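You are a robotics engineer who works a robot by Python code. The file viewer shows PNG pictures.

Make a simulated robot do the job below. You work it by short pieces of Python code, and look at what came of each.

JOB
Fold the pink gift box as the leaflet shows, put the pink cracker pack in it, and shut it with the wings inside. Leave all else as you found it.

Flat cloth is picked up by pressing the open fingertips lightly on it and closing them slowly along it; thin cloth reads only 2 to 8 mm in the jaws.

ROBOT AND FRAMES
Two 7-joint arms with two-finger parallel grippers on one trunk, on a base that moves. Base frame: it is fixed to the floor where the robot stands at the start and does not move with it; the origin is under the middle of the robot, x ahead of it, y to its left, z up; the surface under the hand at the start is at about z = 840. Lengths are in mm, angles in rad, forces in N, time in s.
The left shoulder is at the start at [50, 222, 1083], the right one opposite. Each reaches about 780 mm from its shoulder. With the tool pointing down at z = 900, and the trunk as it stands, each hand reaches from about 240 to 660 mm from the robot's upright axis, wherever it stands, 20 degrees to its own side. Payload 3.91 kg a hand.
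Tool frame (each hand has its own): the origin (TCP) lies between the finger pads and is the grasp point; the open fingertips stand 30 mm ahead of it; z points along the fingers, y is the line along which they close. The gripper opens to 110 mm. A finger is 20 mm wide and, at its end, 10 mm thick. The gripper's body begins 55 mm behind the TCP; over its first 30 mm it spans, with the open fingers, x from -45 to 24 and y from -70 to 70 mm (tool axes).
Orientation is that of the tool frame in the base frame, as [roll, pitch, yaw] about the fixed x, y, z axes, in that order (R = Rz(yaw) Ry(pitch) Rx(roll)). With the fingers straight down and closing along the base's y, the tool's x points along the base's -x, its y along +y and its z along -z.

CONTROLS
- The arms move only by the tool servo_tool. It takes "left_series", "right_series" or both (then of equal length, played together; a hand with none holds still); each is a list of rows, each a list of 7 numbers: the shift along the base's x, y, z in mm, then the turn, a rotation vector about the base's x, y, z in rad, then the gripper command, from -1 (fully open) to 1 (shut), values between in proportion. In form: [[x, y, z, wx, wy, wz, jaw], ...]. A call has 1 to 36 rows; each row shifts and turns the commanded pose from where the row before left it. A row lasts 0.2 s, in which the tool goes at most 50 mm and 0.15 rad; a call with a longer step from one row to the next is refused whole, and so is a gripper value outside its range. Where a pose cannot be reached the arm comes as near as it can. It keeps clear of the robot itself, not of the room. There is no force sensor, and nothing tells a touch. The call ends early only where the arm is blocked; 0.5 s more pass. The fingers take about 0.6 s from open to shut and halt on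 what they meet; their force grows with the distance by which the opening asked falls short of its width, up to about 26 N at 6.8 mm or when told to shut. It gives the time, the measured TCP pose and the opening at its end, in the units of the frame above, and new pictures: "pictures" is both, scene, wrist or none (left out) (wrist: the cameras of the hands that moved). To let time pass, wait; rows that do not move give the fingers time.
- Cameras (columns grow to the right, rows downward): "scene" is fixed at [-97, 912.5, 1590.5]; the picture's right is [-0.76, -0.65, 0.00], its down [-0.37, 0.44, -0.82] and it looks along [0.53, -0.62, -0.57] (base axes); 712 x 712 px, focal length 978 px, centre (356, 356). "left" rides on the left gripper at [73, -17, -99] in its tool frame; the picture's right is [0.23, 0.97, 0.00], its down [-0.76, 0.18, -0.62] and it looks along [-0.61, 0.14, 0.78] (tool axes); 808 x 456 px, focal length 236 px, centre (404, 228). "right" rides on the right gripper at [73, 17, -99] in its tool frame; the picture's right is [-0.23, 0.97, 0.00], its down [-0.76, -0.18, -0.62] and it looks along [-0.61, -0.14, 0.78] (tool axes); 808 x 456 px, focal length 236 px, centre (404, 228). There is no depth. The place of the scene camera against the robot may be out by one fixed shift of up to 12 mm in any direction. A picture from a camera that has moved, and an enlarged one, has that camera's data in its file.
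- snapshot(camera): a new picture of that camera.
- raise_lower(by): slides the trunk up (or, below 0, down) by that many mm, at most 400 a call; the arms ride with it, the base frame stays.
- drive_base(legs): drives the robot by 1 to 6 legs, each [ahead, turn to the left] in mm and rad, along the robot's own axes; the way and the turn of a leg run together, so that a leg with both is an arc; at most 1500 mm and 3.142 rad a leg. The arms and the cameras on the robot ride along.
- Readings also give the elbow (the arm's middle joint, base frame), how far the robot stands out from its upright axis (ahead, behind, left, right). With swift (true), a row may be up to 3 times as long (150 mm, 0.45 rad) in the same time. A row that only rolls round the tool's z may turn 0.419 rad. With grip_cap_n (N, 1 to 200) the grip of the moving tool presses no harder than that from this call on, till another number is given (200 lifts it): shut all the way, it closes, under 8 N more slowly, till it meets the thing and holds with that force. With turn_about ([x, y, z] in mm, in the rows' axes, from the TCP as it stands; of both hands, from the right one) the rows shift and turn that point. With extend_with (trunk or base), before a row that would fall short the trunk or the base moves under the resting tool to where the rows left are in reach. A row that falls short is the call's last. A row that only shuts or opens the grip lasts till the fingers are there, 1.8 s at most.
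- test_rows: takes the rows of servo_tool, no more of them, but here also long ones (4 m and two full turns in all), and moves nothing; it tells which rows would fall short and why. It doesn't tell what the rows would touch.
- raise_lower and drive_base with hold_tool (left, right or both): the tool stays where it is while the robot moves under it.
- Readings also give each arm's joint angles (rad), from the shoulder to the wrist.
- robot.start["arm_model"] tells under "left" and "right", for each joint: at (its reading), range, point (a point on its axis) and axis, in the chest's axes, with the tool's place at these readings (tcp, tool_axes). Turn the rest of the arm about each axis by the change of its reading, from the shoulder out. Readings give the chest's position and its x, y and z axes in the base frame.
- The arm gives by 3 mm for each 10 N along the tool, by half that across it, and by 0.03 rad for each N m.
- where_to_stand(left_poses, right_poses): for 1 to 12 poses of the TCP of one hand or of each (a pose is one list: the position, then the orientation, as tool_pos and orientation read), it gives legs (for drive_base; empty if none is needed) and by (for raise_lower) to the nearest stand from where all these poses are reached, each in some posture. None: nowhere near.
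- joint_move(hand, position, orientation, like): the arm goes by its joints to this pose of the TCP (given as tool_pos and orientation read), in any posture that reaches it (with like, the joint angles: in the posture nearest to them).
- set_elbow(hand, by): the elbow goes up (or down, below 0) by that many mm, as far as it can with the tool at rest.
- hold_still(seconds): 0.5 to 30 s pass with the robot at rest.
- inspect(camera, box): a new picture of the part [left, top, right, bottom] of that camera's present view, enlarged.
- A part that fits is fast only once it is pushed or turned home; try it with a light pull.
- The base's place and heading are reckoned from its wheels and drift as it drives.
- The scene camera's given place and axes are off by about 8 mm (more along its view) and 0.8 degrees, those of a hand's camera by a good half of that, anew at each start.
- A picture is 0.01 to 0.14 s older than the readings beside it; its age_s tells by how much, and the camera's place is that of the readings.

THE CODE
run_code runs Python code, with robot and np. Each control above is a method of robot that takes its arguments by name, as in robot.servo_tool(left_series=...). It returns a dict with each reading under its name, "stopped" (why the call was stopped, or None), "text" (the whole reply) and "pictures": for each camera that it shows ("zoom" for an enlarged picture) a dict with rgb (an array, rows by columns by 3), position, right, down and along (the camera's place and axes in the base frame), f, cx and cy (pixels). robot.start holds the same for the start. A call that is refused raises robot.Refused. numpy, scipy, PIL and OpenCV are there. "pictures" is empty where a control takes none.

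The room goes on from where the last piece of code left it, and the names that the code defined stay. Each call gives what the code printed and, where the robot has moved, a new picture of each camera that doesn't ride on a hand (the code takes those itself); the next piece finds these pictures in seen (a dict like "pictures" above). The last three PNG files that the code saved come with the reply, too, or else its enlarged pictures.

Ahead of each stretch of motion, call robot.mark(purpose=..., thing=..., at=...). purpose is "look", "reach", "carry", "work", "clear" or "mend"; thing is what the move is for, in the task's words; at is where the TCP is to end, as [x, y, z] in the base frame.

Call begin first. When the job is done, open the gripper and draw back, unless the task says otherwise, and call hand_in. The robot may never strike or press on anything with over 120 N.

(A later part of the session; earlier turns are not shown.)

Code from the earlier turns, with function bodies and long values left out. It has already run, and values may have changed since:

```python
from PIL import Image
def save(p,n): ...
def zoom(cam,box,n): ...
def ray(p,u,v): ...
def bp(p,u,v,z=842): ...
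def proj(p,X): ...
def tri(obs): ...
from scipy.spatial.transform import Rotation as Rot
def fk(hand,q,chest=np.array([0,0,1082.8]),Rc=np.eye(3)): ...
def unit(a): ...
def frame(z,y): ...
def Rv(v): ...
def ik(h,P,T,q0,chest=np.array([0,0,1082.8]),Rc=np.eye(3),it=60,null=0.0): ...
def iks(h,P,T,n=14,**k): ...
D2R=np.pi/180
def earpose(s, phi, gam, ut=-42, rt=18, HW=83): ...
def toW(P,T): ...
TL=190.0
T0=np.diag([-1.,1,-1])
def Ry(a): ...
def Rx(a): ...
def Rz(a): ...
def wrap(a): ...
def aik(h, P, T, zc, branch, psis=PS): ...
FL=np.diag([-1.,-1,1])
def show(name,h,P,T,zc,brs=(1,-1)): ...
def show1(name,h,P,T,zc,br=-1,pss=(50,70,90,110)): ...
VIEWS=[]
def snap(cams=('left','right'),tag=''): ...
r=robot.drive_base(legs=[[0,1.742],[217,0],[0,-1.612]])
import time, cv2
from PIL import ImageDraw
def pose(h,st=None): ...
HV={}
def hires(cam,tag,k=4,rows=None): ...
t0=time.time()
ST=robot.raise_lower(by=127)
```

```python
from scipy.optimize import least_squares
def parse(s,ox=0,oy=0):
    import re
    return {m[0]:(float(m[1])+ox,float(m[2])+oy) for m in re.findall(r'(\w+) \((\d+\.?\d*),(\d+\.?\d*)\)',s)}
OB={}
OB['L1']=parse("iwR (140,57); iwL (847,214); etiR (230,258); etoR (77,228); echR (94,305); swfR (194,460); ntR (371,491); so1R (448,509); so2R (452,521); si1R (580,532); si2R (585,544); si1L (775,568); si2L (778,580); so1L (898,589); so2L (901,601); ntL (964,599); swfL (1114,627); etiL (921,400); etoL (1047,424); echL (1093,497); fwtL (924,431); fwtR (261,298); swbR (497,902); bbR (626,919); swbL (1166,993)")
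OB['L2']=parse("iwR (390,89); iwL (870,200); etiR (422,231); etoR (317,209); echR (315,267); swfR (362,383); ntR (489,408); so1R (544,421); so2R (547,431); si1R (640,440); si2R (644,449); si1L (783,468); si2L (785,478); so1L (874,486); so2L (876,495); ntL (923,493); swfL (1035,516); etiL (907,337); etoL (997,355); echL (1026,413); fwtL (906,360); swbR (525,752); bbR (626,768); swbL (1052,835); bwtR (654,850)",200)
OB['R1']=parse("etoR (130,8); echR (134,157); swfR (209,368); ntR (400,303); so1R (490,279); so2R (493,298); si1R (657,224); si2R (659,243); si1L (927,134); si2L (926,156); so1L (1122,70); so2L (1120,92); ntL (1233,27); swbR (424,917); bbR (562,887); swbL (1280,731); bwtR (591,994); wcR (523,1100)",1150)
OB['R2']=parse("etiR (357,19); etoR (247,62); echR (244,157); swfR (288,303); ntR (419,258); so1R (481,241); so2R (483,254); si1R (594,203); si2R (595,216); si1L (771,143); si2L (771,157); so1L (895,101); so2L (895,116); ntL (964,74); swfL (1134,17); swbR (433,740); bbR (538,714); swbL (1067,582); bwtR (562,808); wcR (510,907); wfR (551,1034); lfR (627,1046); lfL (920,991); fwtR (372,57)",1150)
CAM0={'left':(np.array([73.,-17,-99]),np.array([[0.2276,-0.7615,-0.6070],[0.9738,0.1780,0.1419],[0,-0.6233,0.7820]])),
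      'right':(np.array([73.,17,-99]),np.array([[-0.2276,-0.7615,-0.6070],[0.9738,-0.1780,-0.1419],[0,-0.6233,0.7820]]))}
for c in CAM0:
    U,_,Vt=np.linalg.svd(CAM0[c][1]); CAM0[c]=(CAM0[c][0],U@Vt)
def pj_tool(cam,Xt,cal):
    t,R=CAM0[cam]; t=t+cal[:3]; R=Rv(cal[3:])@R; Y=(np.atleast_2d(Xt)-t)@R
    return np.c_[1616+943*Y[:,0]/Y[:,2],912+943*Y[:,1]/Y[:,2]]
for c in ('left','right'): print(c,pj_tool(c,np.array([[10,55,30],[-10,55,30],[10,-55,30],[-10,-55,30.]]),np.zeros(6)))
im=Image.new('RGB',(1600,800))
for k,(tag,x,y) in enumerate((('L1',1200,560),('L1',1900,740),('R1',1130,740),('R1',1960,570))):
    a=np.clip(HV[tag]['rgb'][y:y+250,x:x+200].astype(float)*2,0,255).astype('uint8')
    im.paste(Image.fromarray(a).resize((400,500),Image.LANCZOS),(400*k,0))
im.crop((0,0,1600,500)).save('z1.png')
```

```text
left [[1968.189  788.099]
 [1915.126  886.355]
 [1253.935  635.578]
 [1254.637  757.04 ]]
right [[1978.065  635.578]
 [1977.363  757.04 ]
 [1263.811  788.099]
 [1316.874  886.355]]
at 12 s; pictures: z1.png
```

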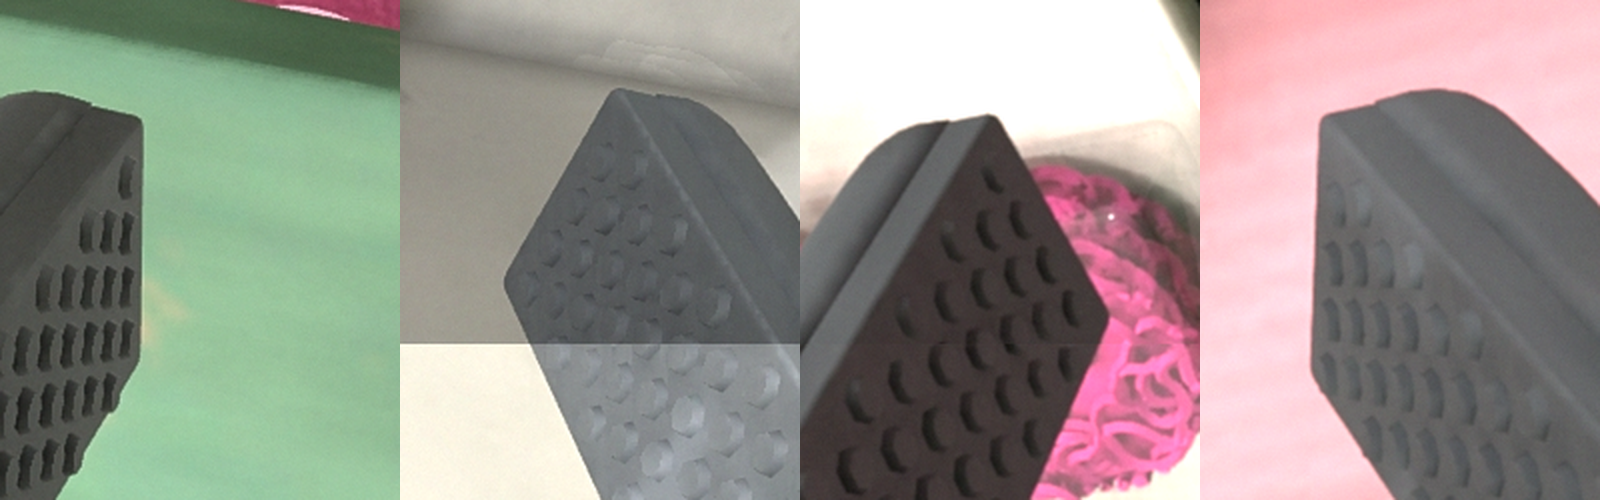

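```python
FT={'left':[((10,-55.05,30),(1271.5,617.5)),((-10,-55.05,30),(1270,742)),((10,55.05,30),(2008.5,783)),((-10,55.05,30),(1951.5,881))],
    'right':[((10,-54.95,30),(1227,796.5)),((-10,-54.95,30),(1285,900)),((10,54.95,30),(2020,627)),((-10,54.95,30),(2015.5,757))]}
F0=dict(iw=(-100,78),eti=(-57,85),eto=(-57,118),ech=(-42,128),swf=(0,130),nt=(0,84),so1=(3,64),so2=(8,64),si1=(3,28),si2=(8,28),fwt=(-48,83),swb=(167,130),bb=(167,83),bwt=(216,83),wc=(265,124),wf=(355,124),lf=(375,80))
FN=list(F0)
def pj2(cam,Xt,cal):
    t,R=CAM0[cam]; t=t+cal[:3]; R=Rv(cal[3:6])@R; Y=(np.atleast_2d(Xt)-t)@R
    n=Y[:,:2]/Y[:,2:]; n=n*(1+cal[7]*(n**2).sum(1,keepdims=True))
    return np.array([1616,912])+943*(1+cal[6])*n
def BA(sf=1e-4,sk=1e-4,verbose=True):
    tags=list(OB)
    def unpack(x):
        return {'left':x[0:8],'right':x[8:16]},x[16:20],x[20:22],x[22:22+2*len(FN)].reshape(-1,2),x[22+2*len(FN):].reshape(-1,6)
    def res(x,det=False):
        cal,B,fg,F,dv=unpack(x); out=[];D={}
        for c in cal:
            out+=list(cal[c]/np.array([7,7,7,.01,.01,.01,sf,sk]))
            for X,uv in FT[c]:
                X=np.array(X,float); X[0]*=1+fg[0]/10; X[2]+=fg[1]; e=pj2(c,X,cal[c])[0]-uv; out+=list(e/1.5); D[c+str(X.round())]=e
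        out+=list(fg/0.5); out+=[(F[FN.index('nt'),0])/0.01]
        for i,t in enumerate(tags):
            p=HV[t]; out+=list(dv[i]/np.array([.5,.5,.5,.002,.002,.002])); T=Rv(dv[i,3:])@p['T']; P=p['P']+dv[i,:3]
            for k,uv in OB[t].items():
                f=F[FN.index(k[:-1])]; X=np.array([B[0],B[1],B[2]])+Rz(B[3])@np.array([f[0],f[1]*(1 if k[-1]=='L' else -1),0])
                e=pj2(p['cam'],T.T@(X-P),cal[p['cam']])[0]-uv; out+=list(e/1.2); D[t+k]=e
        return D if det else np.array(out)
    x0=np.r_[np.zeros(16),371,286,842,0.129,0,0,np.array([F0[k] for k in FN]).ravel(),np.zeros(6*len(tags))]
    s=least_squares(res,x0,loss='soft_l1',x_scale='jac'); cal,B,fg,F,dv=unpack(s.x); sd=np.sqrt(np.diag(np.linalg.inv(s.jac.T@s.jac)))
    if verbose:
        print('cost',s.cost,len(s.fun)); print(cal); print('B',B,'sd',sd[16:20],'fg',fg); print({k:tuple(f.round(1)) for k,f in zip(FN,F)}); print(dv)
        print({k:e.round(1) for k,e in res(s.x,True).items() if np.abs(e).max()>2.5})
    return cal,B,dict(zip(FN,F))
np.set_printoptions(legacy='1.25',precision=4)
BA(); cal,B,FE=BA(0.03,0.03)
```

```text
cost 29.262349625777944 243
{'left': array([-4.8579, -3.256 ,  3.5082,  0.0035, -0.0003, -0.0053,  0.    , -0.    ]), 'right': array([-6.7538, -1.4952, 12.8695, -0.0003,  0.0009, -0.0009,  0.    , -0.    ])}
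B [370.3179 284.005  838.9794   0.1404] sd [0.6342 0.4406 1.0029 0.0016] fg [-0.3496 -0.0479]
{'iw': (-101.3, 78.5), 'eti': (-59.3, 85.9), 'eto': (-59.4, 120.3), 'ech': (-39.5, 130.1), 'swf': (0.2, 131.6), 'nt': (-0.0, 84.9), 'so1': (0.9, 64.7), 'so2': (4.5, 64.9), 'si1': (0.9, 27.8), 'si2': (4.5, 27.8), 'fwt': (-50.5, 84.3), 'swb': (170.2, 131.7), 'bb': (170.2, 83.8), 'bwt': (220.8, 83.8), 'wc': (271.2, 121.2), 'wf': (366.6, 120.7), 'lf': (387.7, 80.6)}
[[-0.2407  0.0738  0.0853 -0.0006  0.0005 -0.0003]
 [ 0.4466  0.0008 -0.0731  0.0007 -0.0006  0.0002]
 [-0.0138  0.1987 -0.0582  0.0003 -0.0002  0.0003]
 [-0.1046 -0.302   0.0462 -0.0012  0.0003  0.0008]]
{'L1echL': array([-0.9,  4.8]), 'L2echL': array([0.3, 2.8]), 'L2bwtR': array([ 0.6, -3.2]), 'R1echR': array([-0.5, -2.7])}
cost 28.34712627962951 243
{'left': array([-4.4572, -3.3144,  3.5166,  0.0031, -0.0025, -0.005 ,  0.0013, -0.0007]), 'right': array([-6.8184, -1.1946, 13.4169,  0.0015, -0.0013,  0.0007, -0.0028, -0.0023])}
B [370.5787 284.0565 839.0513   0.1393] sd [0.8538 0.4703 1.1577 0.0019] fg [-0.3461 -0.0479]
{'iw': (-101.4, 78.6), 'eti': (-59.4, 85.9), 'eto': (-59.5, 120.4), 'ech': (-39.6, 130.2), 'swf': (0.2, 131.7), 'nt': (0.0, 84.9), 'so1': (1.0, 64.7), 'so2': (4.5, 65.0), 'si1': (1.0, 27.9), 'si2': (4.5, 27.8), 'fwt': (-50.6, 84.4), 'swb': (170.6, 131.9), 'bb': (170.6, 84.0), 'bwt': (221.4, 84.1), 'wc': (272.1, 121.6), 'wf': (367.9, 121.2), 'lf': (389.1, 80.9)}
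[[-0.2594  0.0068  0.0616 -0.0003  0.0003 -0.0003]
 [ 0.24    0.0037 -0.044   0.0005 -0.0004 -0.0002]
 [ 0.1106  0.2054 -0.0099  0.0004 -0.0001 -0.0001]
 [-0.0958 -0.2188 -0.0073 -0.0009  0.      0.0006]]
{'L1echL': array([-0.8,  4.7]), 'L2echL': array([0.4, 2.6]), 'L2bwtR': array([ 0.4, -3. ]), 'R1echR': array([-0.7, -2.6])}
at 12 s; pictures: none, as the robot has not moved
```

```python
cal,B,FE=BA(verbose=False); CAL={c:cal[c][:6].copy() for c in cal}
def fix(p,P=None,T=None):
    # corrected camera dict for a hand camera picture
    if p['cam']=='scene': return p
    P=p['P'] if P is None else P; T=p['T'] if T is None else T
    t,R=CAM0[p['cam']]; c=CAL[p['cam']]; Rw=T@Rv(c[3:])@R
    q=dict(p); q.update(position=P+T@(t+c[:3]),right=Rw[:,0],down=Rw[:,1],along=Rw[:,2]); return q
BO=B[:3].copy(); BR=Rz(B[3])
def W(p): return BO+np.asarray(p,float)@BR.T
def Bx(X): return (np.asarray(X,float)-BO)@BR
def rect(p,u0,u1,v0,v1,w=0,s=5,gain=1.4,step=10):
    us=np.arange(u1,u0,-1/s); vs=np.arange(v1,v0,-1/s); U,V=np.meshgrid(us,vs,indexing='ij')
    uv=proj(p,W(np.stack([U,V,np.full_like(U,w)],-1))).astype('float32')
    img=cv2.remap(p['rgb'],uv[...,0]-.5,uv[...,1]-.5,cv2.INTER_LINEAR); im=Image.fromarray(np.clip(img*gain,0,255).astype('uint8')); d=ImageDraw.Draw(im)
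    for u in range(int(np.ceil(u0/step))*step,u1,step): y=(u1-u)*s; d.line([(0,y),(12,y)],fill='yellow'); d.text((14,y-5),str(u),fill='yellow')
    for v in range(int(np.ceil(v0/step))*step,v1,step): x=(v1-v)*s; d.line([(x,0),(x,12)],fill='yellow'); d.text((x-8,14),str(v),fill='yellow')
    return im
rect(fix(HV['L2']),-115,40,-150,150).save('z1.png')
rect(fix(HV['R2']),-70,400,-350,150,s=2.5,step=20).save('z2.png')
for tag,u0,u1,v0,v1 in (('L2',-100,20,-20,20),('R2',-10,260,-20,20)):
    a=np.asarray(rect(fix(HV[tag]),u0,u1,v0-10,v1,s=4,gain=1))[40:,50:].astype(float).mean((1,2)); us=u1-10-np.arange(len(a))/4
    from scipy.ndimage import gaussian_filter1d as g1
    dd=g1(a,5)-g1(a,24); print(tag,[(us[i].round(1),dd[i].round(1)) for i in range(1,len(a)-1) if dd[i]<dd[i-1] and dd[i]<dd[i+1] and dd[i]<-1])
a=np.asarray(rect(fix(HV['R2']),20,160,-120,120,s=4,gain=1))[40:,:].astype(float).mean((0,2)); vs=120-np.arange(len(a))/4; dd=g1(a,3)-g1(a,24); print([(vs[i].round(1),dd[i].round(1)) for i in range(60,len(a)-1) if dd[i]<dd[i-1] and dd[i]<dd[i+1] and dd[i]<-1])
a=np.asarray(rect(fix(HV['R2']),280,360,-110,110,s=4,gain=1))[40:,:].astype(float).mean((0,2)); vs=110-np.arange(len(a))/4; dd=g1(a,3)-g1(a,24); print([(vs[i].round(1),dd[i].round(1)) for i in range(60,len(a)-1) if dd[i]<dd[i-1] and dd[i]<dd[i+1] and dd[i]<-1])
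print('edge',[Bx(bp(fix(HV[t]),u,v,837.5)).round(1) for t,u,v in (('R2',1150,308),('R2',1410,218),('R1',1150,301),('R1',1313,246),('L1',1102,518),('L1',1399,574),('L2',1230,453))])
```

```text
L2 [(7.5, -2.3), (-3.0, -5.2), (-19.5, -1.4), (-27.0, -1.5), (-50.2, -4.9), (-55.0, -6.0), (-72.2, -1.2), (-95.5, -1.7)]
R2 [(221.2, -5.7), (172.8, -5.2), (145.5, -1.0), (107.2, -1.1), (91.5, -1.0), (76.8, -1.6), (60.8, -1.1), (-2.0, -5.1)]
[(83.8, -6.2), (-83.2, -7.4)]
[(94.2, -1.4), (80.5, -4.5), (-80.0, -8.4)]
edge [array([ -24.3, -225.5,   -1.5]), array([ -23.5, -131. ,   -1.5]), array([ -24.4, -172. ,   -1.5]), array([ -23.9, -132.1,   -1.5]), array([-34.2, 131.8,  -1.5]), array([-34.7, 222.9,  -1.5]), array([-25.5, 130.1,  -1.5])]
at 12 s; pictures: z1.png, z2.png
```

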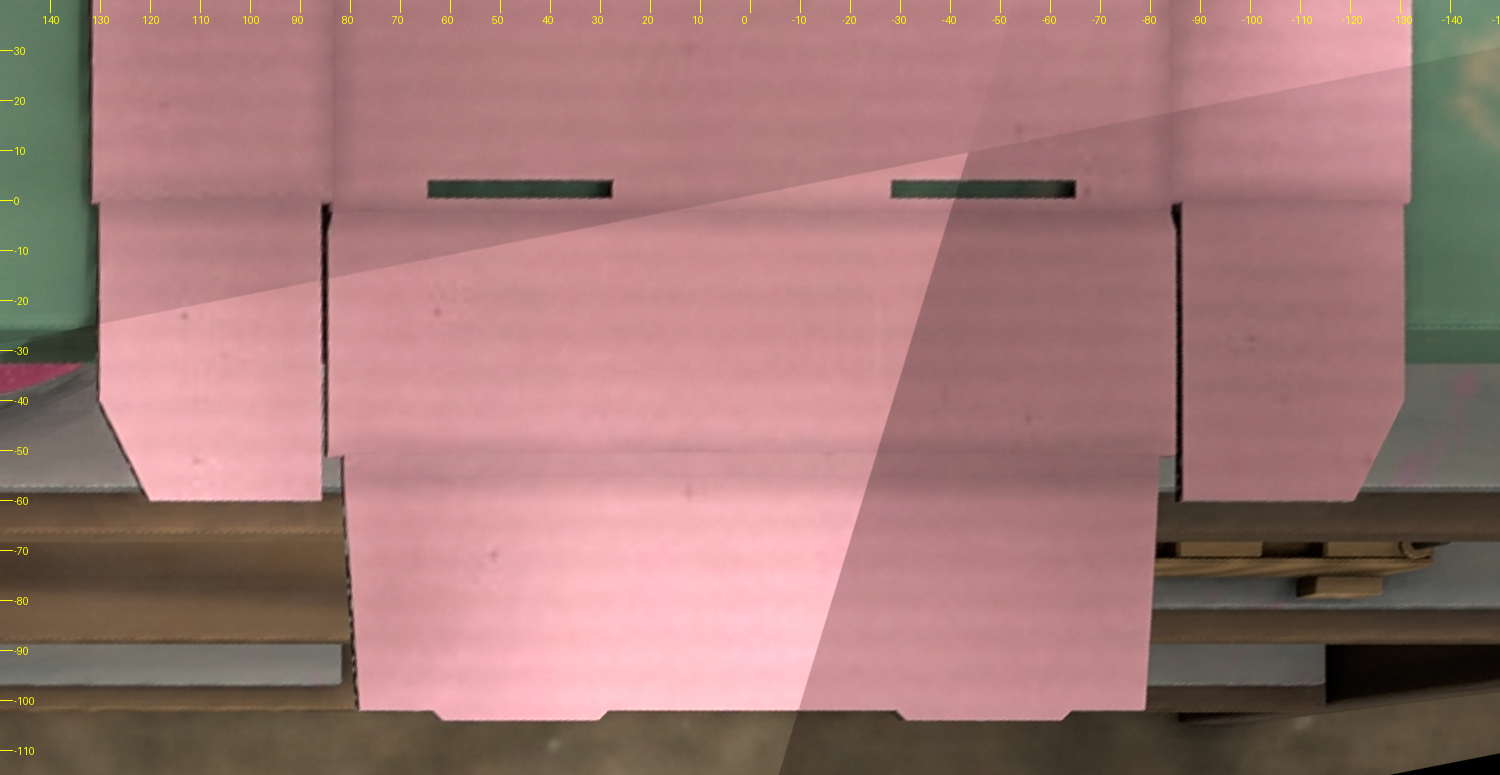

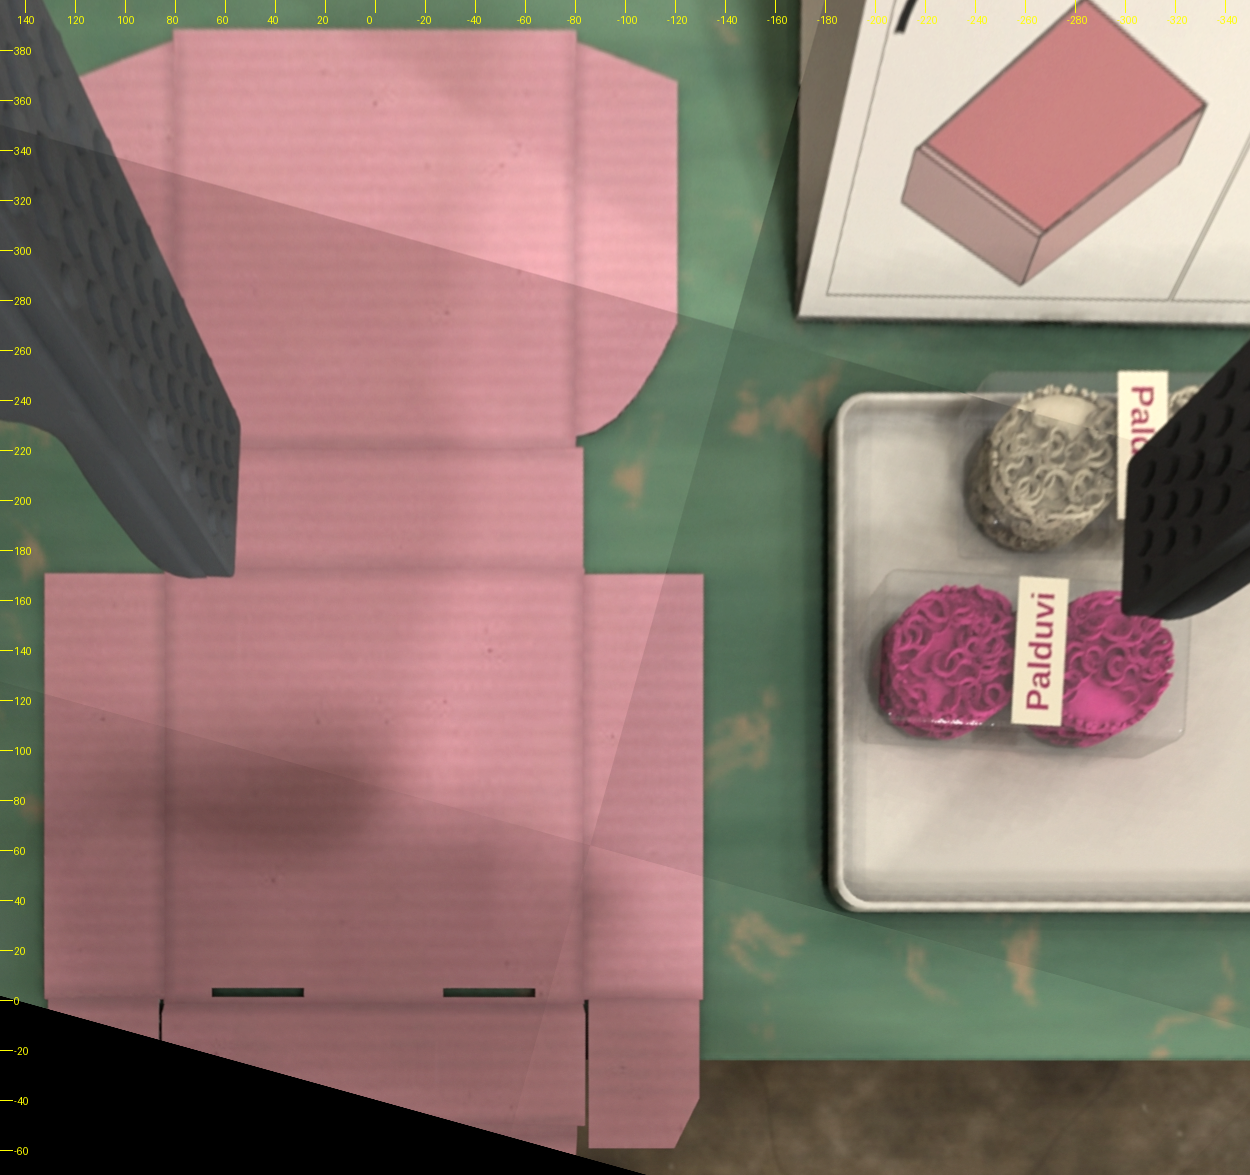

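```python
from scipy.spatial.transform import Slerp
from scipy.spatial import cKDTree
CMD={h:[*pose(h),110.] for h in ('left','right')}
def jaw(g): return float(np.clip(1-2*g/110,-1,1))
def chest(): return np.array(ST['chest position'],float),np.array(ST['chest axes'],float).T
def WP(P,T,g): return [W(P),BR@T,g]
def lerp(a,b,t):
    return [a[0]+(b[0]-a[0])*t,Rv(Rot.from_matrix(b[1]@a[1].T).as_rotvec()*t)@a[1],a[2]+(b[2]-a[2])*t]
def resample(pts,mm=25,rad=0.12,n=None,ease=True,ming=None):
    c=[0]
    for a,b in zip(pts[:-1],pts[1:]):
        c.append(c[-1]+max(np.linalg.norm(b[0]-a[0])/mm,np.linalg.norm(Rot.from_matrix(b[1]@a[1].T).as_rotvec())/rad,abs(b[2]-a[2])/30,1e-6))
    c=np.array(c); N=n or int(np.ceil(c[-1]+(1 if ease else 0)))
    w=np.ones(N)
    if ease and N>2: w[0]=w[-1]=0.5
    s=np.cumsum(w)/w.sum()*c[-1]; out=[]
    for x in s:
        i=min(np.searchsorted(c,x-1e-9)-1,len(pts)-2); i=max(i,0); out.append(lerp(pts[i],pts[i+1],min(1,(x-c[i])/(c[i+1]-c[i]))))
    return out
def torows(start,seq):
    rows=[];a=start
    for b in seq:
        rows.append([*map(float,b[0]-a[0]),*map(float,Rot.from_matrix(b[1]@a[1].T).as_rotvec()),jaw(b[2])]); a=b
    return rows
def pad(seqs):
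    n=max(len(s) for s in seqs.values()); return {h:list(s)+[s[-1]]*(n-len(s)) for h,s in seqs.items()}
def test(**seqs):
    seqs=pad(seqs); r=robot.test_rows(**{h+'_series':torows(CMD[h],s) for h,s in seqs.items()}); print(r['text'])
def report(hs=('left','right')):
    for h in hs:
        P,T=pose(h); print(h,'tcp',Bx(P).round(1),'tip',Bx(P+30*T[:,2]).round(1),'err',((P-CMD[h][0])@BR).round(1),(Rot.from_matrix(T@CMD[h][1].T).as_rotvec()@BR).round(3),'open',ST[h+'_opening'],'q',np.round(ST[h+'_joint angles'],2))
def run(kw=None,**seqs):
    global ST
    seqs=pad(seqs); n=len(next(iter(seqs.values())))
    for i in range(0,n,36):
        r=robot.servo_tool(**{h+'_series':torows(CMD[h],s[i:i+36]) for h,s in seqs.items()},**(kw or {})); ST=r
        for h,s in seqs.items(): CMD[h]=list(s[i:i+36][-1])
        extra=[l for l in r['text'].split('\n') if not any(l.startswith(k) for k in ('left_','right_','trunk travel','robot x','stands out','chest'))]
        print(extra,'stopped:',r['stopped'],'chest z',r['chest position'][2])
        if r['stopped']: 
            report(); raise RuntimeError('stopped')
    report()
def path(h,pts,**k): return resample([CMD[h]]+list(pts),**k)
def bez(a,b,c,n=16):
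    out=[]
    for t in np.linspace(0,1,n+1)[1:]:
        x=lerp(a,c,t); x[0]=(1-t)**2*a[0]+2*t*(1-t)*np.asarray(b)+t*t*c[0]; out.append(x)
    return out
def boxpts(x0,x1,y0,y1,z0,z1,d=7):
    g=np.stack(np.meshgrid(*[np.linspace(a,b,max(2,int(np.ceil((b-a)/d))+1)) for a,b in ((x0,x1),(y0,y1),(z0,z1))],indexing='ij'),-1).reshape(-1,3)
    return g[(np.isclose(g,[x0,y0,z0])|np.isclose(g,[x1,y1,z1])).any(1)]
def handpts(h,g):
    a=np.linspace(0,2*np.pi,28,endpoint=False); s=-1 if h=='left' else 1
    P=[boxpts(-10,10,g/2,g/2+10,5,30,5),boxpts(-10,10,-g/2-10,-g/2,5,30,5),boxpts(-11,11,g/2,g/2+15,-55,5),boxpts(-11,11,-g/2-15,-g/2,-55,5),boxpts(-25,25,-58,58,-106,-55),boxpts(-46,-25,-32,32,-118,-72),boxpts(55,98,17*s-20,17*s+20,-130,-88)]
    P+=[np.c_[r*np.cos(a),r*np.sin(a),np.full(28,z)] for z,r in [(z,40) for z in range(-110,-160,-8)]+[(z,48) for z in range(-160,-232,-8)]]
    return np.vstack(P)
def armq(h,P,T,br,psi):
    c,Rc=chest(); r=aik(h,Rc.T@(P-c)+[0,0,c[2]],Rc.T@T,c[2],br,np.array([psi*D2R]))
    if r is None: return None,None
    return r[0][0],Rc@(r[1][0]-[0,0,c[2]])+c
def cloud(h,wp,psi=85,E=None):
    P,T,g=wp; X=handpts(h,g)@T.T+P
    if E is None: q,E=armq(h,P,T,-1,psi)
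    if E is not None:
        Wr=P-TL*T[:,2]; F=frame(E-Wr,[0.1,0.2,1]); a=np.linspace(0,2*np.pi,24,endpoint=False)
        X=np.vstack([X]+[Wr+(E-Wr)*t+(38+20*t)*(np.outer(np.cos(a),F[:,0])+np.outer(np.sin(a),F[:,1])) for t in np.linspace(0,1,24)])
    return X
def gap(a,b):
    d,i=cKDTree(a).query(b); j=d.argmin(); return round(d[j]),Bx(b[j]).round()
def tableclear(X):
    b=Bx(X); d1=np.linalg.norm(np.maximum(0,np.c_[-24.5-b[:,0],b[:,2]+1.5,b[:,1]-315]),axis=1); d2=np.linalg.norm(np.maximum(0,np.c_[345-b[:,1],b[:,2]-25]),axis=1)
    return round(d1.min(),1),round(d2.min())
HW=83.7; WM=-0.75
def ear(s,phi,gam,e=0,ut=None,rt=None,g=3.5,back=0):
    phi,gam,e=phi*D2R,gam*D2R,e*D2R
    k=gam/(65*D2R); ut=-36+4*k if ut is None else ut; rt=21+k if rt is None else rt
    r=np.array([0,s*np.cos(phi),np.sin(phi)]); n=np.array([0,-s*np.sin(phi),np.cos(phi)])
    R=Rv(r*s*e); U=R@np.array([1.,0,0]); n=R@n
    z=-np.cos(gam)*r+np.sin(gam)*U; T=frame(z,s*n)
    return WP(np.array([0,s*HW,WM])+ut*U+rt*r-(30+back)*z,T,g)
def gam_of(phi): return float(np.interp(phi,[0,30,60,90,110],[65,65,48,22,8]))
TF=T0@FL
HOLD_R=WP([125,-15,30-3],TF,60)
for ph,e in [(0,0),(20,0),(45,0),(70,0),(90,0),(110,0),(125,0),(88,30),(88,60),(88,90),(88,120)]:
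    wp=ear(1,ph,gam_of(ph) if e==0 else 0,e); X=cloud('left',wp)
    print(ph,e,gap(cloud('right',HOLD_R),X),tableclear(X),armq('left',wp[0],wp[1],-1,85)[0].round(1))
pre=ear(1,0,65,back=65,g=24); c,Rc=chest()
q0=np.array(ST['left_joint angles']); q1=armq('left',pre[0],pre[1],-1,85)[0]; print(q0,q1)
for t in np.linspace(0,1,11):
    P,T,pts,_=fk('left',q0+(q1-q0)*t,c,Rc); X=cloud('left',[P,T,110],E=pts[3]); print(Bx(P).round(),tableclear(X),gap(cloud('right',HOLD_R),X))
```

```text
0 0 (162, array([-32., 106.,  11.])) (3.3, 23) [ 0.2  0.9 -1.4  1.8 -1.6 -1.   0.7]
20 0 (156, array([-28., 109.,  21.])) (3.3, 47) [ 0.3  0.9 -1.5  2.  -1.3 -1.   0.2]
45 0 (148, array([-27.,  97.,  29.])) (11.3, 89) [ 0.5  1.  -1.6  2.2 -0.8 -0.9 -0.5]
70 0 (142, array([-26.,  82.,  30.])) (19.1, 150) [ 0.9  0.9 -1.7  2.3  0.1 -1.1 -1.2]
90 0 (95, array([ 12.,  81., 167.])) (24.3, 188) [ 1.2  0.7 -1.7  2.2  0.7 -1.4 -1.5]
110 0 (28, array([-41., -46., 247.])) (17.9, 202) [ 1.2  0.4 -1.7  1.8  1.1 -1.8 -1.6]
125 0 (3, array([-23., -77., 228.])) (12.5, 211) [ 1.2  0.2 -1.8  1.6  1.  -2.  -1.6]
88 30 (61, array([ 19.,  32., 107.])) (22.0, 201) [ 1.2  0.6 -1.6  1.9  1.2 -1.4 -1.3]
88 60 (46, array([ 38.,  38., 107.])) (22.3, 203) [ 1.2  0.5 -1.6  1.8  1.3 -1.4 -0.8]
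88 90 (23, array([ 58.,  26., 107.])) (22.6, 205) [ 1.3  0.5 -1.6  1.7  1.3 -1.4 -0.3]
88 120 (19, array([ 69.,  33., 124.])) (22.3, 206) [ 1.3  0.5 -1.6  1.7  1.3 -1.4  0.2]
[-0.164  2.032  0.49   2.091 -1.028  1.588 -2.463] [-0.326   0.8695 -0.9074  1.872  -1.9875 -0.8295  0.8449]
[-82. 289. 333.] (308.7, 278) (268, array([-75., 224., 303.]))
[-45. 295. 287.] (251.3, 219) (236, array([ -9., 235., 271.]))
[-16. 301. 240.] (190.9, 162) (229, array([ 29., 244., 237.]))
[  5. 305. 191.] (134.8, 112) (239, array([ 68., 271., 199.]))
[ 15. 304. 143.] (88.9, 87) (253, array([ 78., 294., 149.]))
[ 15. 296.  97.] (54.7, 64) (226, array([-14., 237.,  67.]))
[  5. 280.  56.] (32.2, 20) (201, array([ -8., 209.,  49.]))
[-15. 255.  24.] (0.0, 0) (185, array([-11., 185.,  41.]))
[-43. 222.   2.] (0.0, 0) (180, array([-26., 166.,  43.]))
[-78. 185.  -6.] (18.0, 7) (189, array([-51., 151.,  52.]))
[-118.  146.   -1.] (62.1, 14) (207, array([-95., 124.,  64.]))
at 12 s; pictures: none, as the robot has not moved
```

```python
for ph in (105,115,125,135):
    for g in (10,25,35,45,55):
        wp=ear(1,ph,g); X=cloud('left',wp,psi=100)
        print(ph,g,[gap(cloud('right',HOLD_R,psi=p),X)[0] for p in (70,90,110)],tableclear(X)[0],[armq('left',wp[0],wp[1],-1,p)[0][4:].round(1) for p in (80,100,120)])
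via=WP([-125,175,95],BR.T@pre[1],110)
for psi in (85,100):
  q1=armq('left',via[0],via[1],-1,psi)[0]; print(q1)
  for t in np.linspace(0,1,9):
    P,T,pts,_=fk('left',q0+(q1-q0)*t,c,Rc); X=cloud('left',[P,T,110],E=pts[3]); print(Bx(P).round(),tableclear(X),gap(cloud('right',CMD['right']),X)[0])
```

```text
105 10 [45, 45, 45] 19.8 [array([ 1. , -1.7, -1.6]), array([ 1.2, -1.5, -1.5]), array([ 1.3, -1.2, -1.4])]
105 25 [77, 79, 79] 20.9 [array([ 0.6, -1.8, -1.5]), array([ 0.8, -1.6, -1.3]), array([ 1. , -1.3, -1.1])]
105 35 [94, 99, 101] 20.7 [array([ 0.4, -1.8, -1.5]), array([ 0.6, -1.6, -1.2]), array([ 0.8, -1.4, -1. ])]
105 45 [114, 119, 122] 19.6 [array([ 0.2, -1.8, -1.4]), array([ 0.4, -1.7, -1.1]), array([ 0.6, -1.6, -0.8])]
105 55 [131, 137, 138] 17.6 [array([-0.1, -1.9, -1.4]), array([ 0.2, -1.9, -1. ]), array([ 0.4, -1.8, -0.7])]
115 10 [15, 20, 24] 16.6 [array([ 1. , -1.9, -1.6]), array([ 1.2, -1.6, -1.5]), array([ 1.4, -1.4, -1.4])]
115 25 [56, 62, 66] 17.9 [array([ 0.7, -1.9, -1.5]), array([ 0.9, -1.7, -1.3]), array([ 1.1, -1.5, -1.2])]
115 35 [74, 80, 84] 17.9 [array([ 0.5, -1.9, -1.5]), array([ 0.7, -1.8, -1.3]), array([ 0.9, -1.6, -1. ])]
115 45 [94, 102, 107] 17.3 [array([ 0.2, -2. , -1.5]), array([ 0.5, -1.9, -1.2]), array([ 0.7, -1.7, -0.9])]
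115 55 [117, 125, 131] 16.1 [array([-0. , -2. , -1.5]), array([ 0.3, -1.9, -1.1]), array([ 0.6, -1.8, -0.9])]
125 10 [4, 8, 16] 12.8 [array([ 0.9, -2. , -1.7]), array([ 1.2, -1.8, -1.5]), array([ 1.5, -1.5, -1.5])]
125 25 [38, 50, 59] 14.3 [array([ 0.7, -2. , -1.6]), array([ 1. , -1.8, -1.4]), array([ 1.2, -1.6, -1.3])]
125 35 [65, 74, 80] 14.9 [array([ 0.5, -2.1, -1.6]), array([ 0.8, -1.9, -1.3]), array([ 1. , -1.7, -1.1])]
125 45 [84, 95, 102] 14.7 [array([ 0.3, -2.1, -1.6]), array([ 0.6, -1.9, -1.3]), array([ 0.8, -1.8, -1. ])]
125 55 [108, 120, 128] 13.9 [array([ 0. , -2.1, -1.6]), array([ 0.4, -2. , -1.3]), array([ 0.7, -1.9, -1. ])]
135 10 [2, 13, 24] 8.7 [array([ 0.9, -2.1, -1.7]), array([ 1.2, -1.9, -1.6]), array([ 1.5, -1.7, -1.5])]
135 25 [36, 51, 61] 10.6 [array([ 0.7, -2.1, -1.7]), array([ 1. , -1.9, -1.5]), array([ 1.3, -1.7, -1.3])]
135 35 [62, 71, 78] 11.0 [array([ 0.5, -2.2, -1.7]), array([ 0.8, -2. , -1.4]), array([ 1.1, -1.8, -1.2])]
135 45 [82, 92, 99] 11.5 [array([ 0.3, -2.2, -1.7]), array([ 0.6, -2. , -1.4]), array([ 0.9, -1.8, -1.2])]
135 55 [106, 117, 125] 11.3 [array([ 0.1, -2.2, -1.7]), array([ 0.4, -2.1, -1.4]), array([ 0.7, -1.9, -1.1])]
[-0.8586  0.7884 -0.2285  2.252  -2.1986 -0.4531  0.9829]
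[-82. 289. 333.] (308.7, 278) 256
[-49. 286. 271.] (234.7, 203) 240
[-29. 278. 212.] (165.4, 138) 248
[-22. 265. 160.] (115.7, 116) 241
[-27. 248. 119.] (87.8, 112) 256
[-42. 228.  90.] (59.8, 73) 264
[-65. 207.  76.] (25.1, 55) 241
[-93. 189.  78.] (37.9, 54) 234
[-125.  175.   95.] (75.9, 42) 242
[-0.7352  1.0084 -0.446   2.252  -1.9132 -0.666   0.7727]
[-82. 289. 333.] (308.7, 278) 256
[-51. 281. 272.] (234.5, 204) 236
[-31. 270. 215.] (167.7, 143) 238
[-23. 254. 165.] (120.3, 126) 236
[-27. 236. 125.] (94.5, 119) 250
[-41. 217.  97.] (68.5, 82) 253
[-63. 198.  83.] (33.3, 62) 232
[-92. 183.  83.] (39.4, 55) 228
[-125.  175.   95.] (75.9, 42) 242
at 12 s; pictures: none, as the robot has not moved
```

```python
def gam_of(phi): return float(np.interp(phi,[0,30,60,90,110],[65,65,50,32,26]))
def eul(T): return [float(x) for x in Rot.from_matrix(T).as_euler('xyz')]
def mark(purpose,thing,wp): robot.mark(purpose=purpose,thing=thing,at=[round(float(x),1) for x in wp[0]])
via=WP([-135,160,90],BR.T@pre[1],110); q1=armq('left',via[0],via[1],-1,100)[0]; print(q1)
mark('reach','pink gift box (left ear)',via)
ST=robot.joint_move(hand='left',position=[float(x) for x in via[0]],orientation=eul(via[1]),like=[float(x) for x in q1]); print(ST['text'])
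CMD['left']=via; report()
hovR=WP([125,-15,30+35],TF,60)
a=CMD['right']; mid=[(a[0]+hovR[0])/2,Rz(-1.55)@a[1],85]
sR=path('right',[mid,hovR],mm=25,rad=0.14); sL=resample([CMD['left'],pre],n=len(sR))
test(left=sL,right=sR)
```

```text
[-0.6315  1.0342 -0.6233  2.2497 -1.8595 -0.7519  0.6794]
t: 16.0
left_tool_pos: [215.4, 423.8, 929.2]
left_orientation: [1.57, 0.005, 1.277]
left_opening: 110.1
left_joint angles: [-0.639, 1.028, -0.618, 2.255, -1.859, -0.749, 0.679]
left_elbow: [-123.0, 675.7, 1068.8]
right_tool_pos: [426.7, 209.1, 1129.0]
right_orientation: [3.14, 0.001, -3.043]
right_opening: 109.9
right_joint angles: [1.618, 0.3, -1.269, 1.452, -1.562, 1.89, -1.983]
right_elbow: [326.5, -45.4, 1230.1]
trunk travel left (down, up): [-452.0, 30.0]
robot x, y, heading: [-42.7, 210.2, 0.102]
stands out: [512.0, 293.0, 544.0, 360.0]
chest position: [-42.4, 211.8, 1209.2]
chest axes: [[0.995, 0.0998, 0.0], [-0.0998, 0.995, 0.0], [0.0, 0.0, 1.0]]
left tcp [-133.8  160.1   90.2] tip [-106.6  147.5   90.2] err [1.2 0.1 0.2] [-0.005  0.001  0.002] open 110.1 q [-0.64  1.03 -0.62  2.26 -1.86 -0.75  0.68]
right tcp [ 45.3 -82.1 290. ] tip [ 45.4 -82.  260. ] err [-0.4 -0.   0.6] [0. 0. 0.] open 109.9 q [ 1.62  0.3  -1.27  1.45 -1.56  1.89 -1.98]
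every row is in reach
at 16 s; pictures: scene
```

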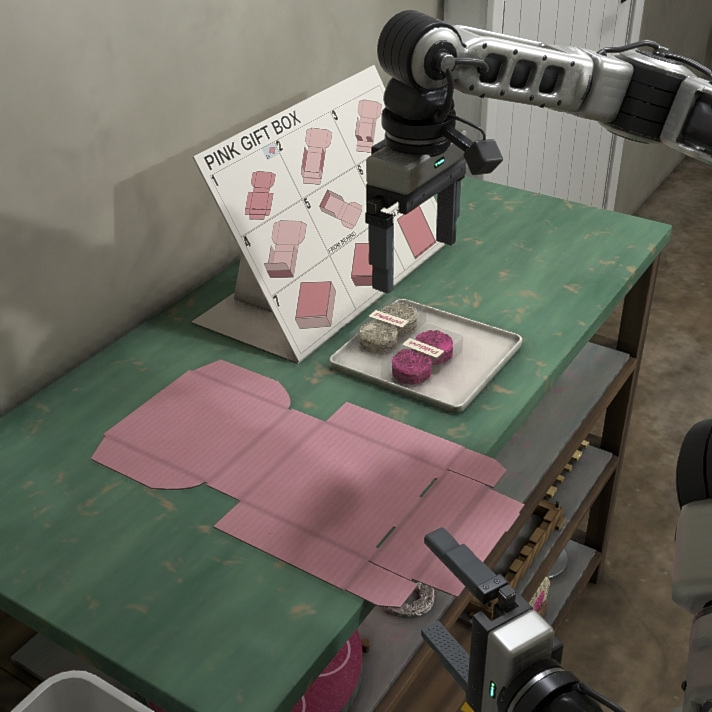

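```python
hires('scene','S1'); hires('left','L3')
mark('reach','pink gift box',hovR)
run(left=sL,right=sR)
hires('left','L4'); hires('right','R4')
Image.fromarray(HV['S1']['rgb'][1400:2500,300:2200]).save('z1.png')
def overlay(tag,names=None,box=None,scale=1,n='z2.png',gain=1.3):
    p=fix(HV[tag]); im=Image.fromarray(np.clip(p['rgb']*gain,0,255).astype('uint8')); d=ImageDraw.Draw(im)
    for k,f in FE.items():
        for s in (1,-1):
            X=W([f[0],s*f[1],0])
            if (X-p['position'])@p['along']>10:
                u,v=proj(p,X); d.ellipse([u-3,v-3,u+3,v+3],outline='cyan')
    if box: im=im.crop(box)
    im=im.resize((int(im.width*scale),int(im.height*scale)),Image.LANCZOS); im.save(n)
overlay('L4',box=(600,0,2600,1300),scale=0.8); overlay('R4',box=(0,0,3232,1368),scale=0.5,n='z3.png')
```

```text
['t: 21.5', "left joints allow a turn about the tool's z of: [4.363, -2.269]", "right joints allow a turn about the tool's z of: [2.269, -3.665]"] stopped: None chest z 1212.4
left tcp [-118.4  145.4    1. ] tip [-91.3 132.6   1. ] err [-0.3 -0.5  1.8] [ 0.003 -0.    -0.004] open 23.9 q [-0.41  0.82 -0.79  1.87 -2.07 -0.76  0.88]
right tcp [124.9 -14.7  64.6] tip [124.8 -14.7  34.6] err [-0.1  0.3 -0.4] [-0.001  0.003  0.001] open 60.3 q [ 1.35 -0.1  -1.6   0.72 -1.71  1.4   0.79]
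at 22 s; pictures: scene, z1.png, z2.png, z3.png
```

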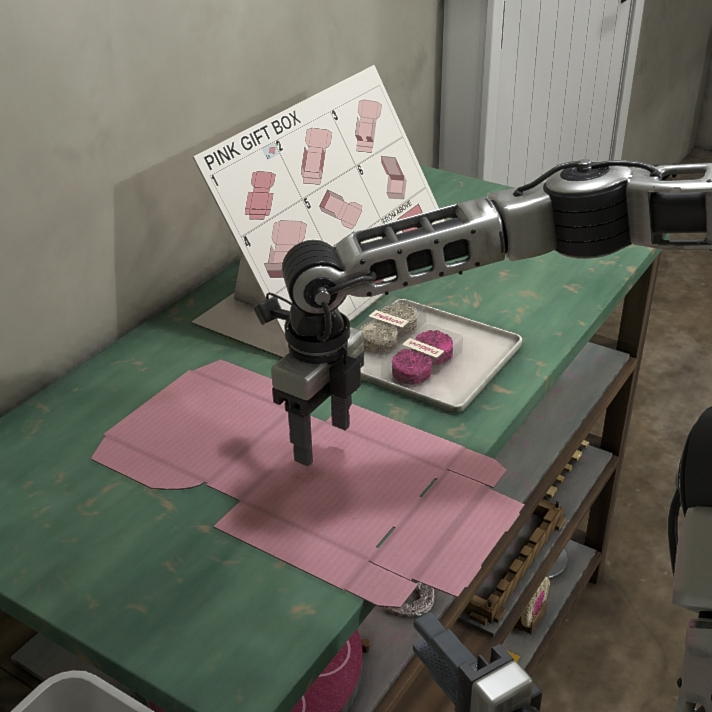

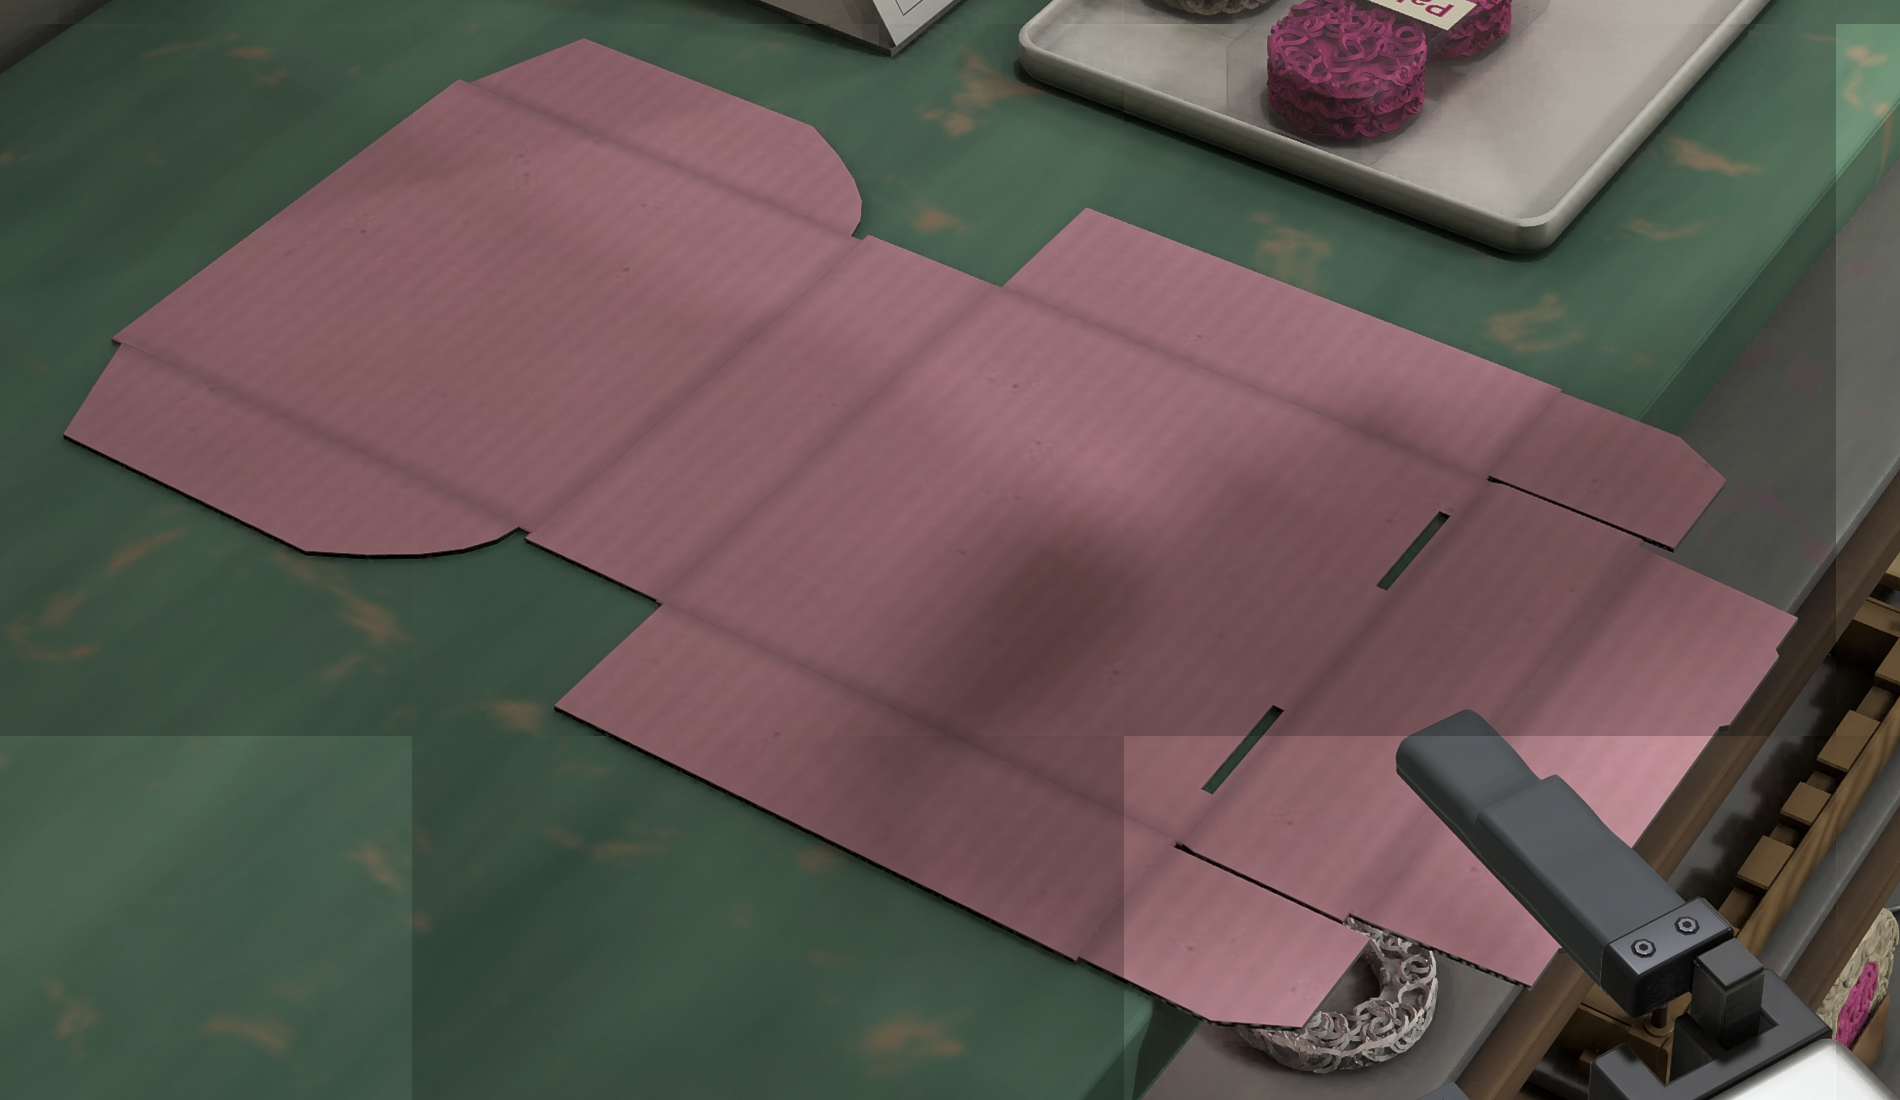

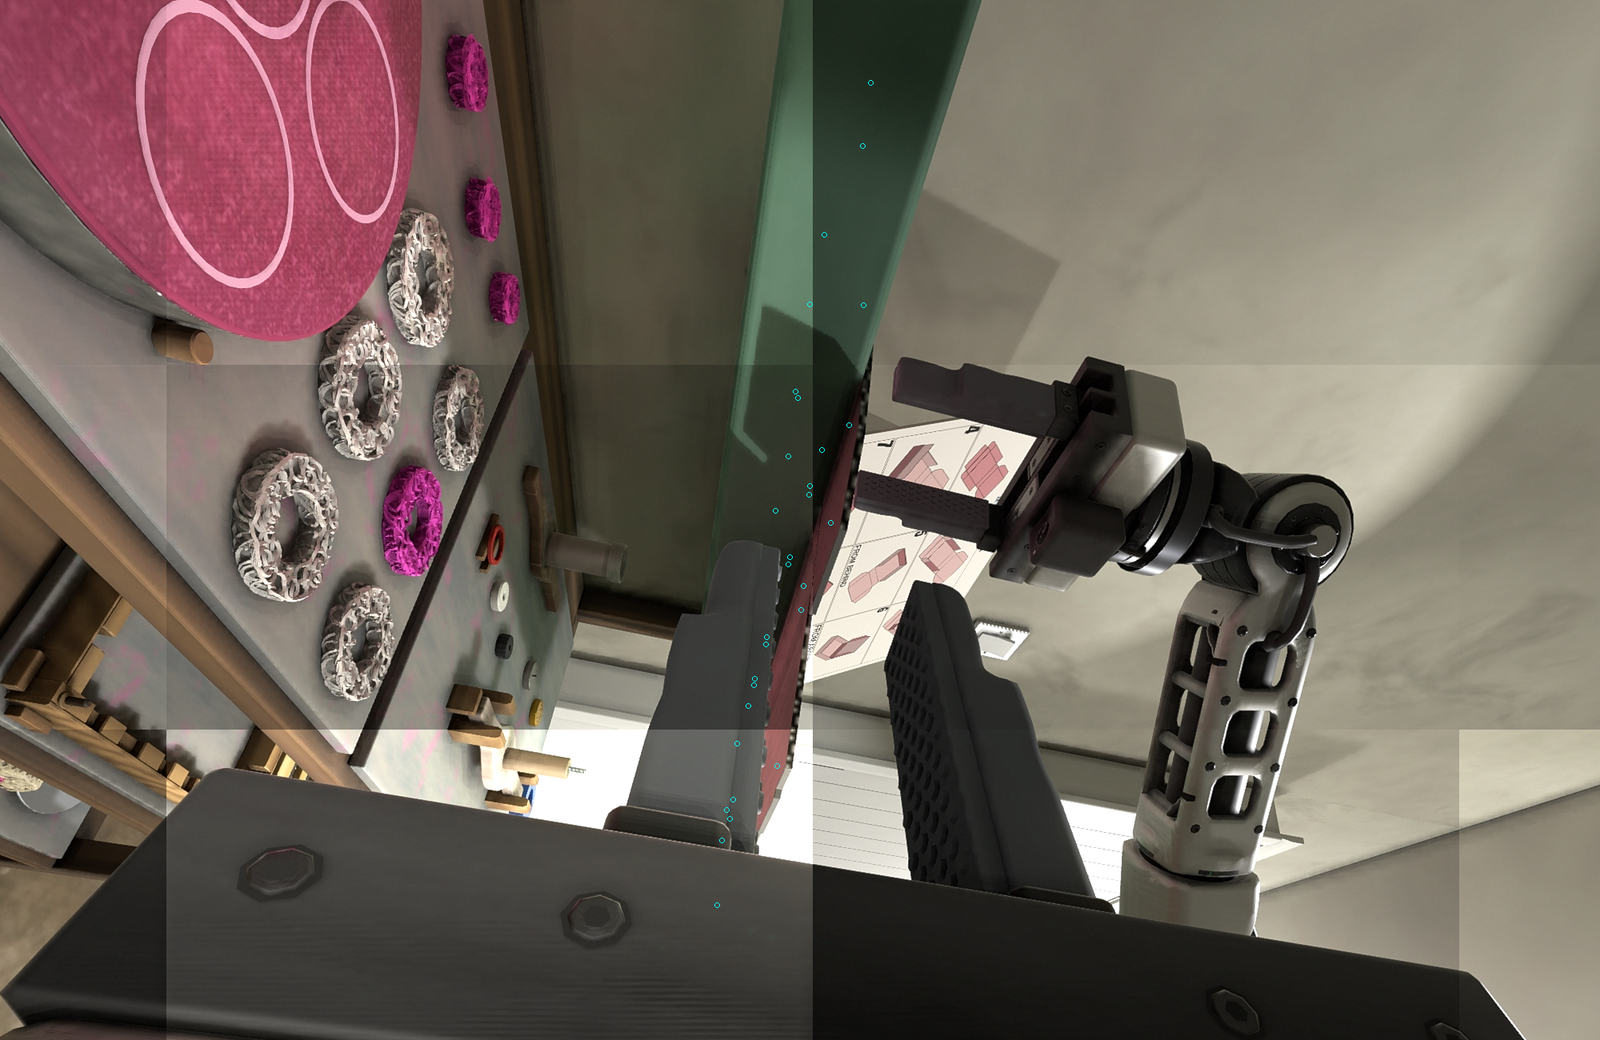

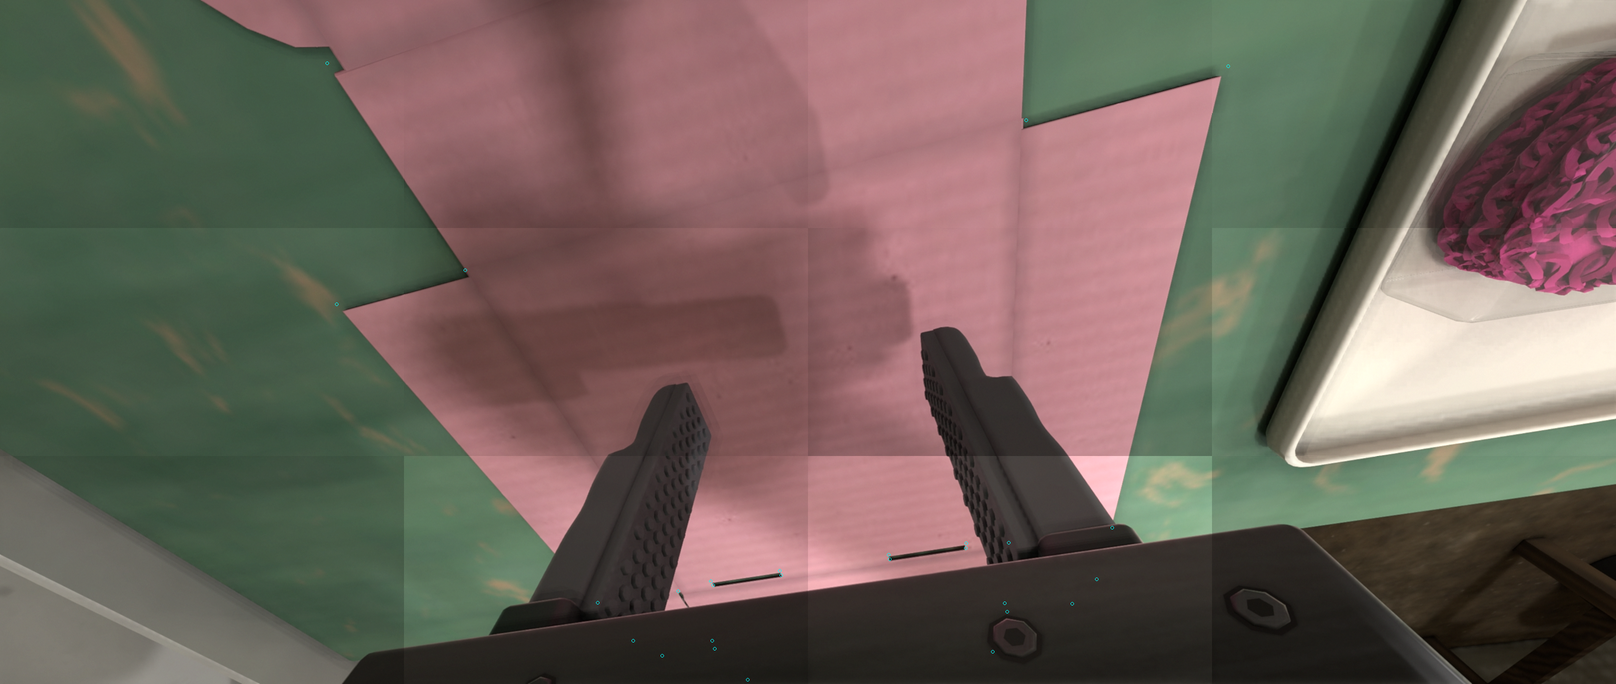

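```python
def crop(tag,box,s=1,n='z1.png',gain=1.5,grid=50):
    a=np.clip(HV[tag]['rgb'][box[1]:box[3],box[0]:box[2]]*float(gain),0,255).astype('uint8'); im=Image.fromarray(a).resize((int(a.shape[1]*s),int(a.shape[0]*s)),Image.LANCZOS); im.save(n); return im
crop('L4',(1480,420,1780,1080),2,gain=2.2)
p=fix(HV['L4']); print({k:proj(p,W([f[0],f[1],0])).round() for k,f in FE.items()})
p=fix(HV['L3']); print({k:proj(p,W([f[0],f[1],0])).round() for k,f in FE.items()})
crop('L3',(600,0,1400,1000),1.5,n='z2.png',gain=1.3)
```

```text
{'iw': array([1571.,  957.]), 'eti': array([1601.,  762.]), 'eto': array([1639.,  654.]), 'ech': array([1662.,  531.]), 'swf': array([1680.,  382.]), 'nt': array([1628.,  562.]), 'so1': array([1611.,  618.]), 'so2': array([1613.,  607.]), 'si1': array([1586.,  706.]), 'si2': array([1587.,  697.]), 'fwt': array([1605.,  733.]), 'swb': array([1724.,   -9.]), 'bb': array([1678.,  182.]), 'bwt': array([1689.,  103.]), 'wc': array([1730., -104.]), 'wf': array([1741., -204.]), 'lf': array([1713.,  -84.])}
{'iw': array([1137.,  839.]), 'eti': array([1194.,  658.]), 'eto': array([1160.,  535.]), 'ech': array([1184.,  419.]), 'swf': array([1243.,  286.]), 'nt': array([1268.,  478.]), 'so1': array([1277.,  539.]), 'so2': array([1281.,  528.]), 'si1': array([1290.,  634.]), 'si2': array([1293.,  625.]), 'fwt': array([1207.,  633.]), 'swb': array([1411.,  -62.]), 'bb': array([1408.,  132.]), 'bwt': array([1437.,   59.]), 'wc': array([1470., -143.]), 'wf': array([1512., -233.]), 'lf': array([1508., -112.])}
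at 22 s; pictures: z1.png, z2.png
```

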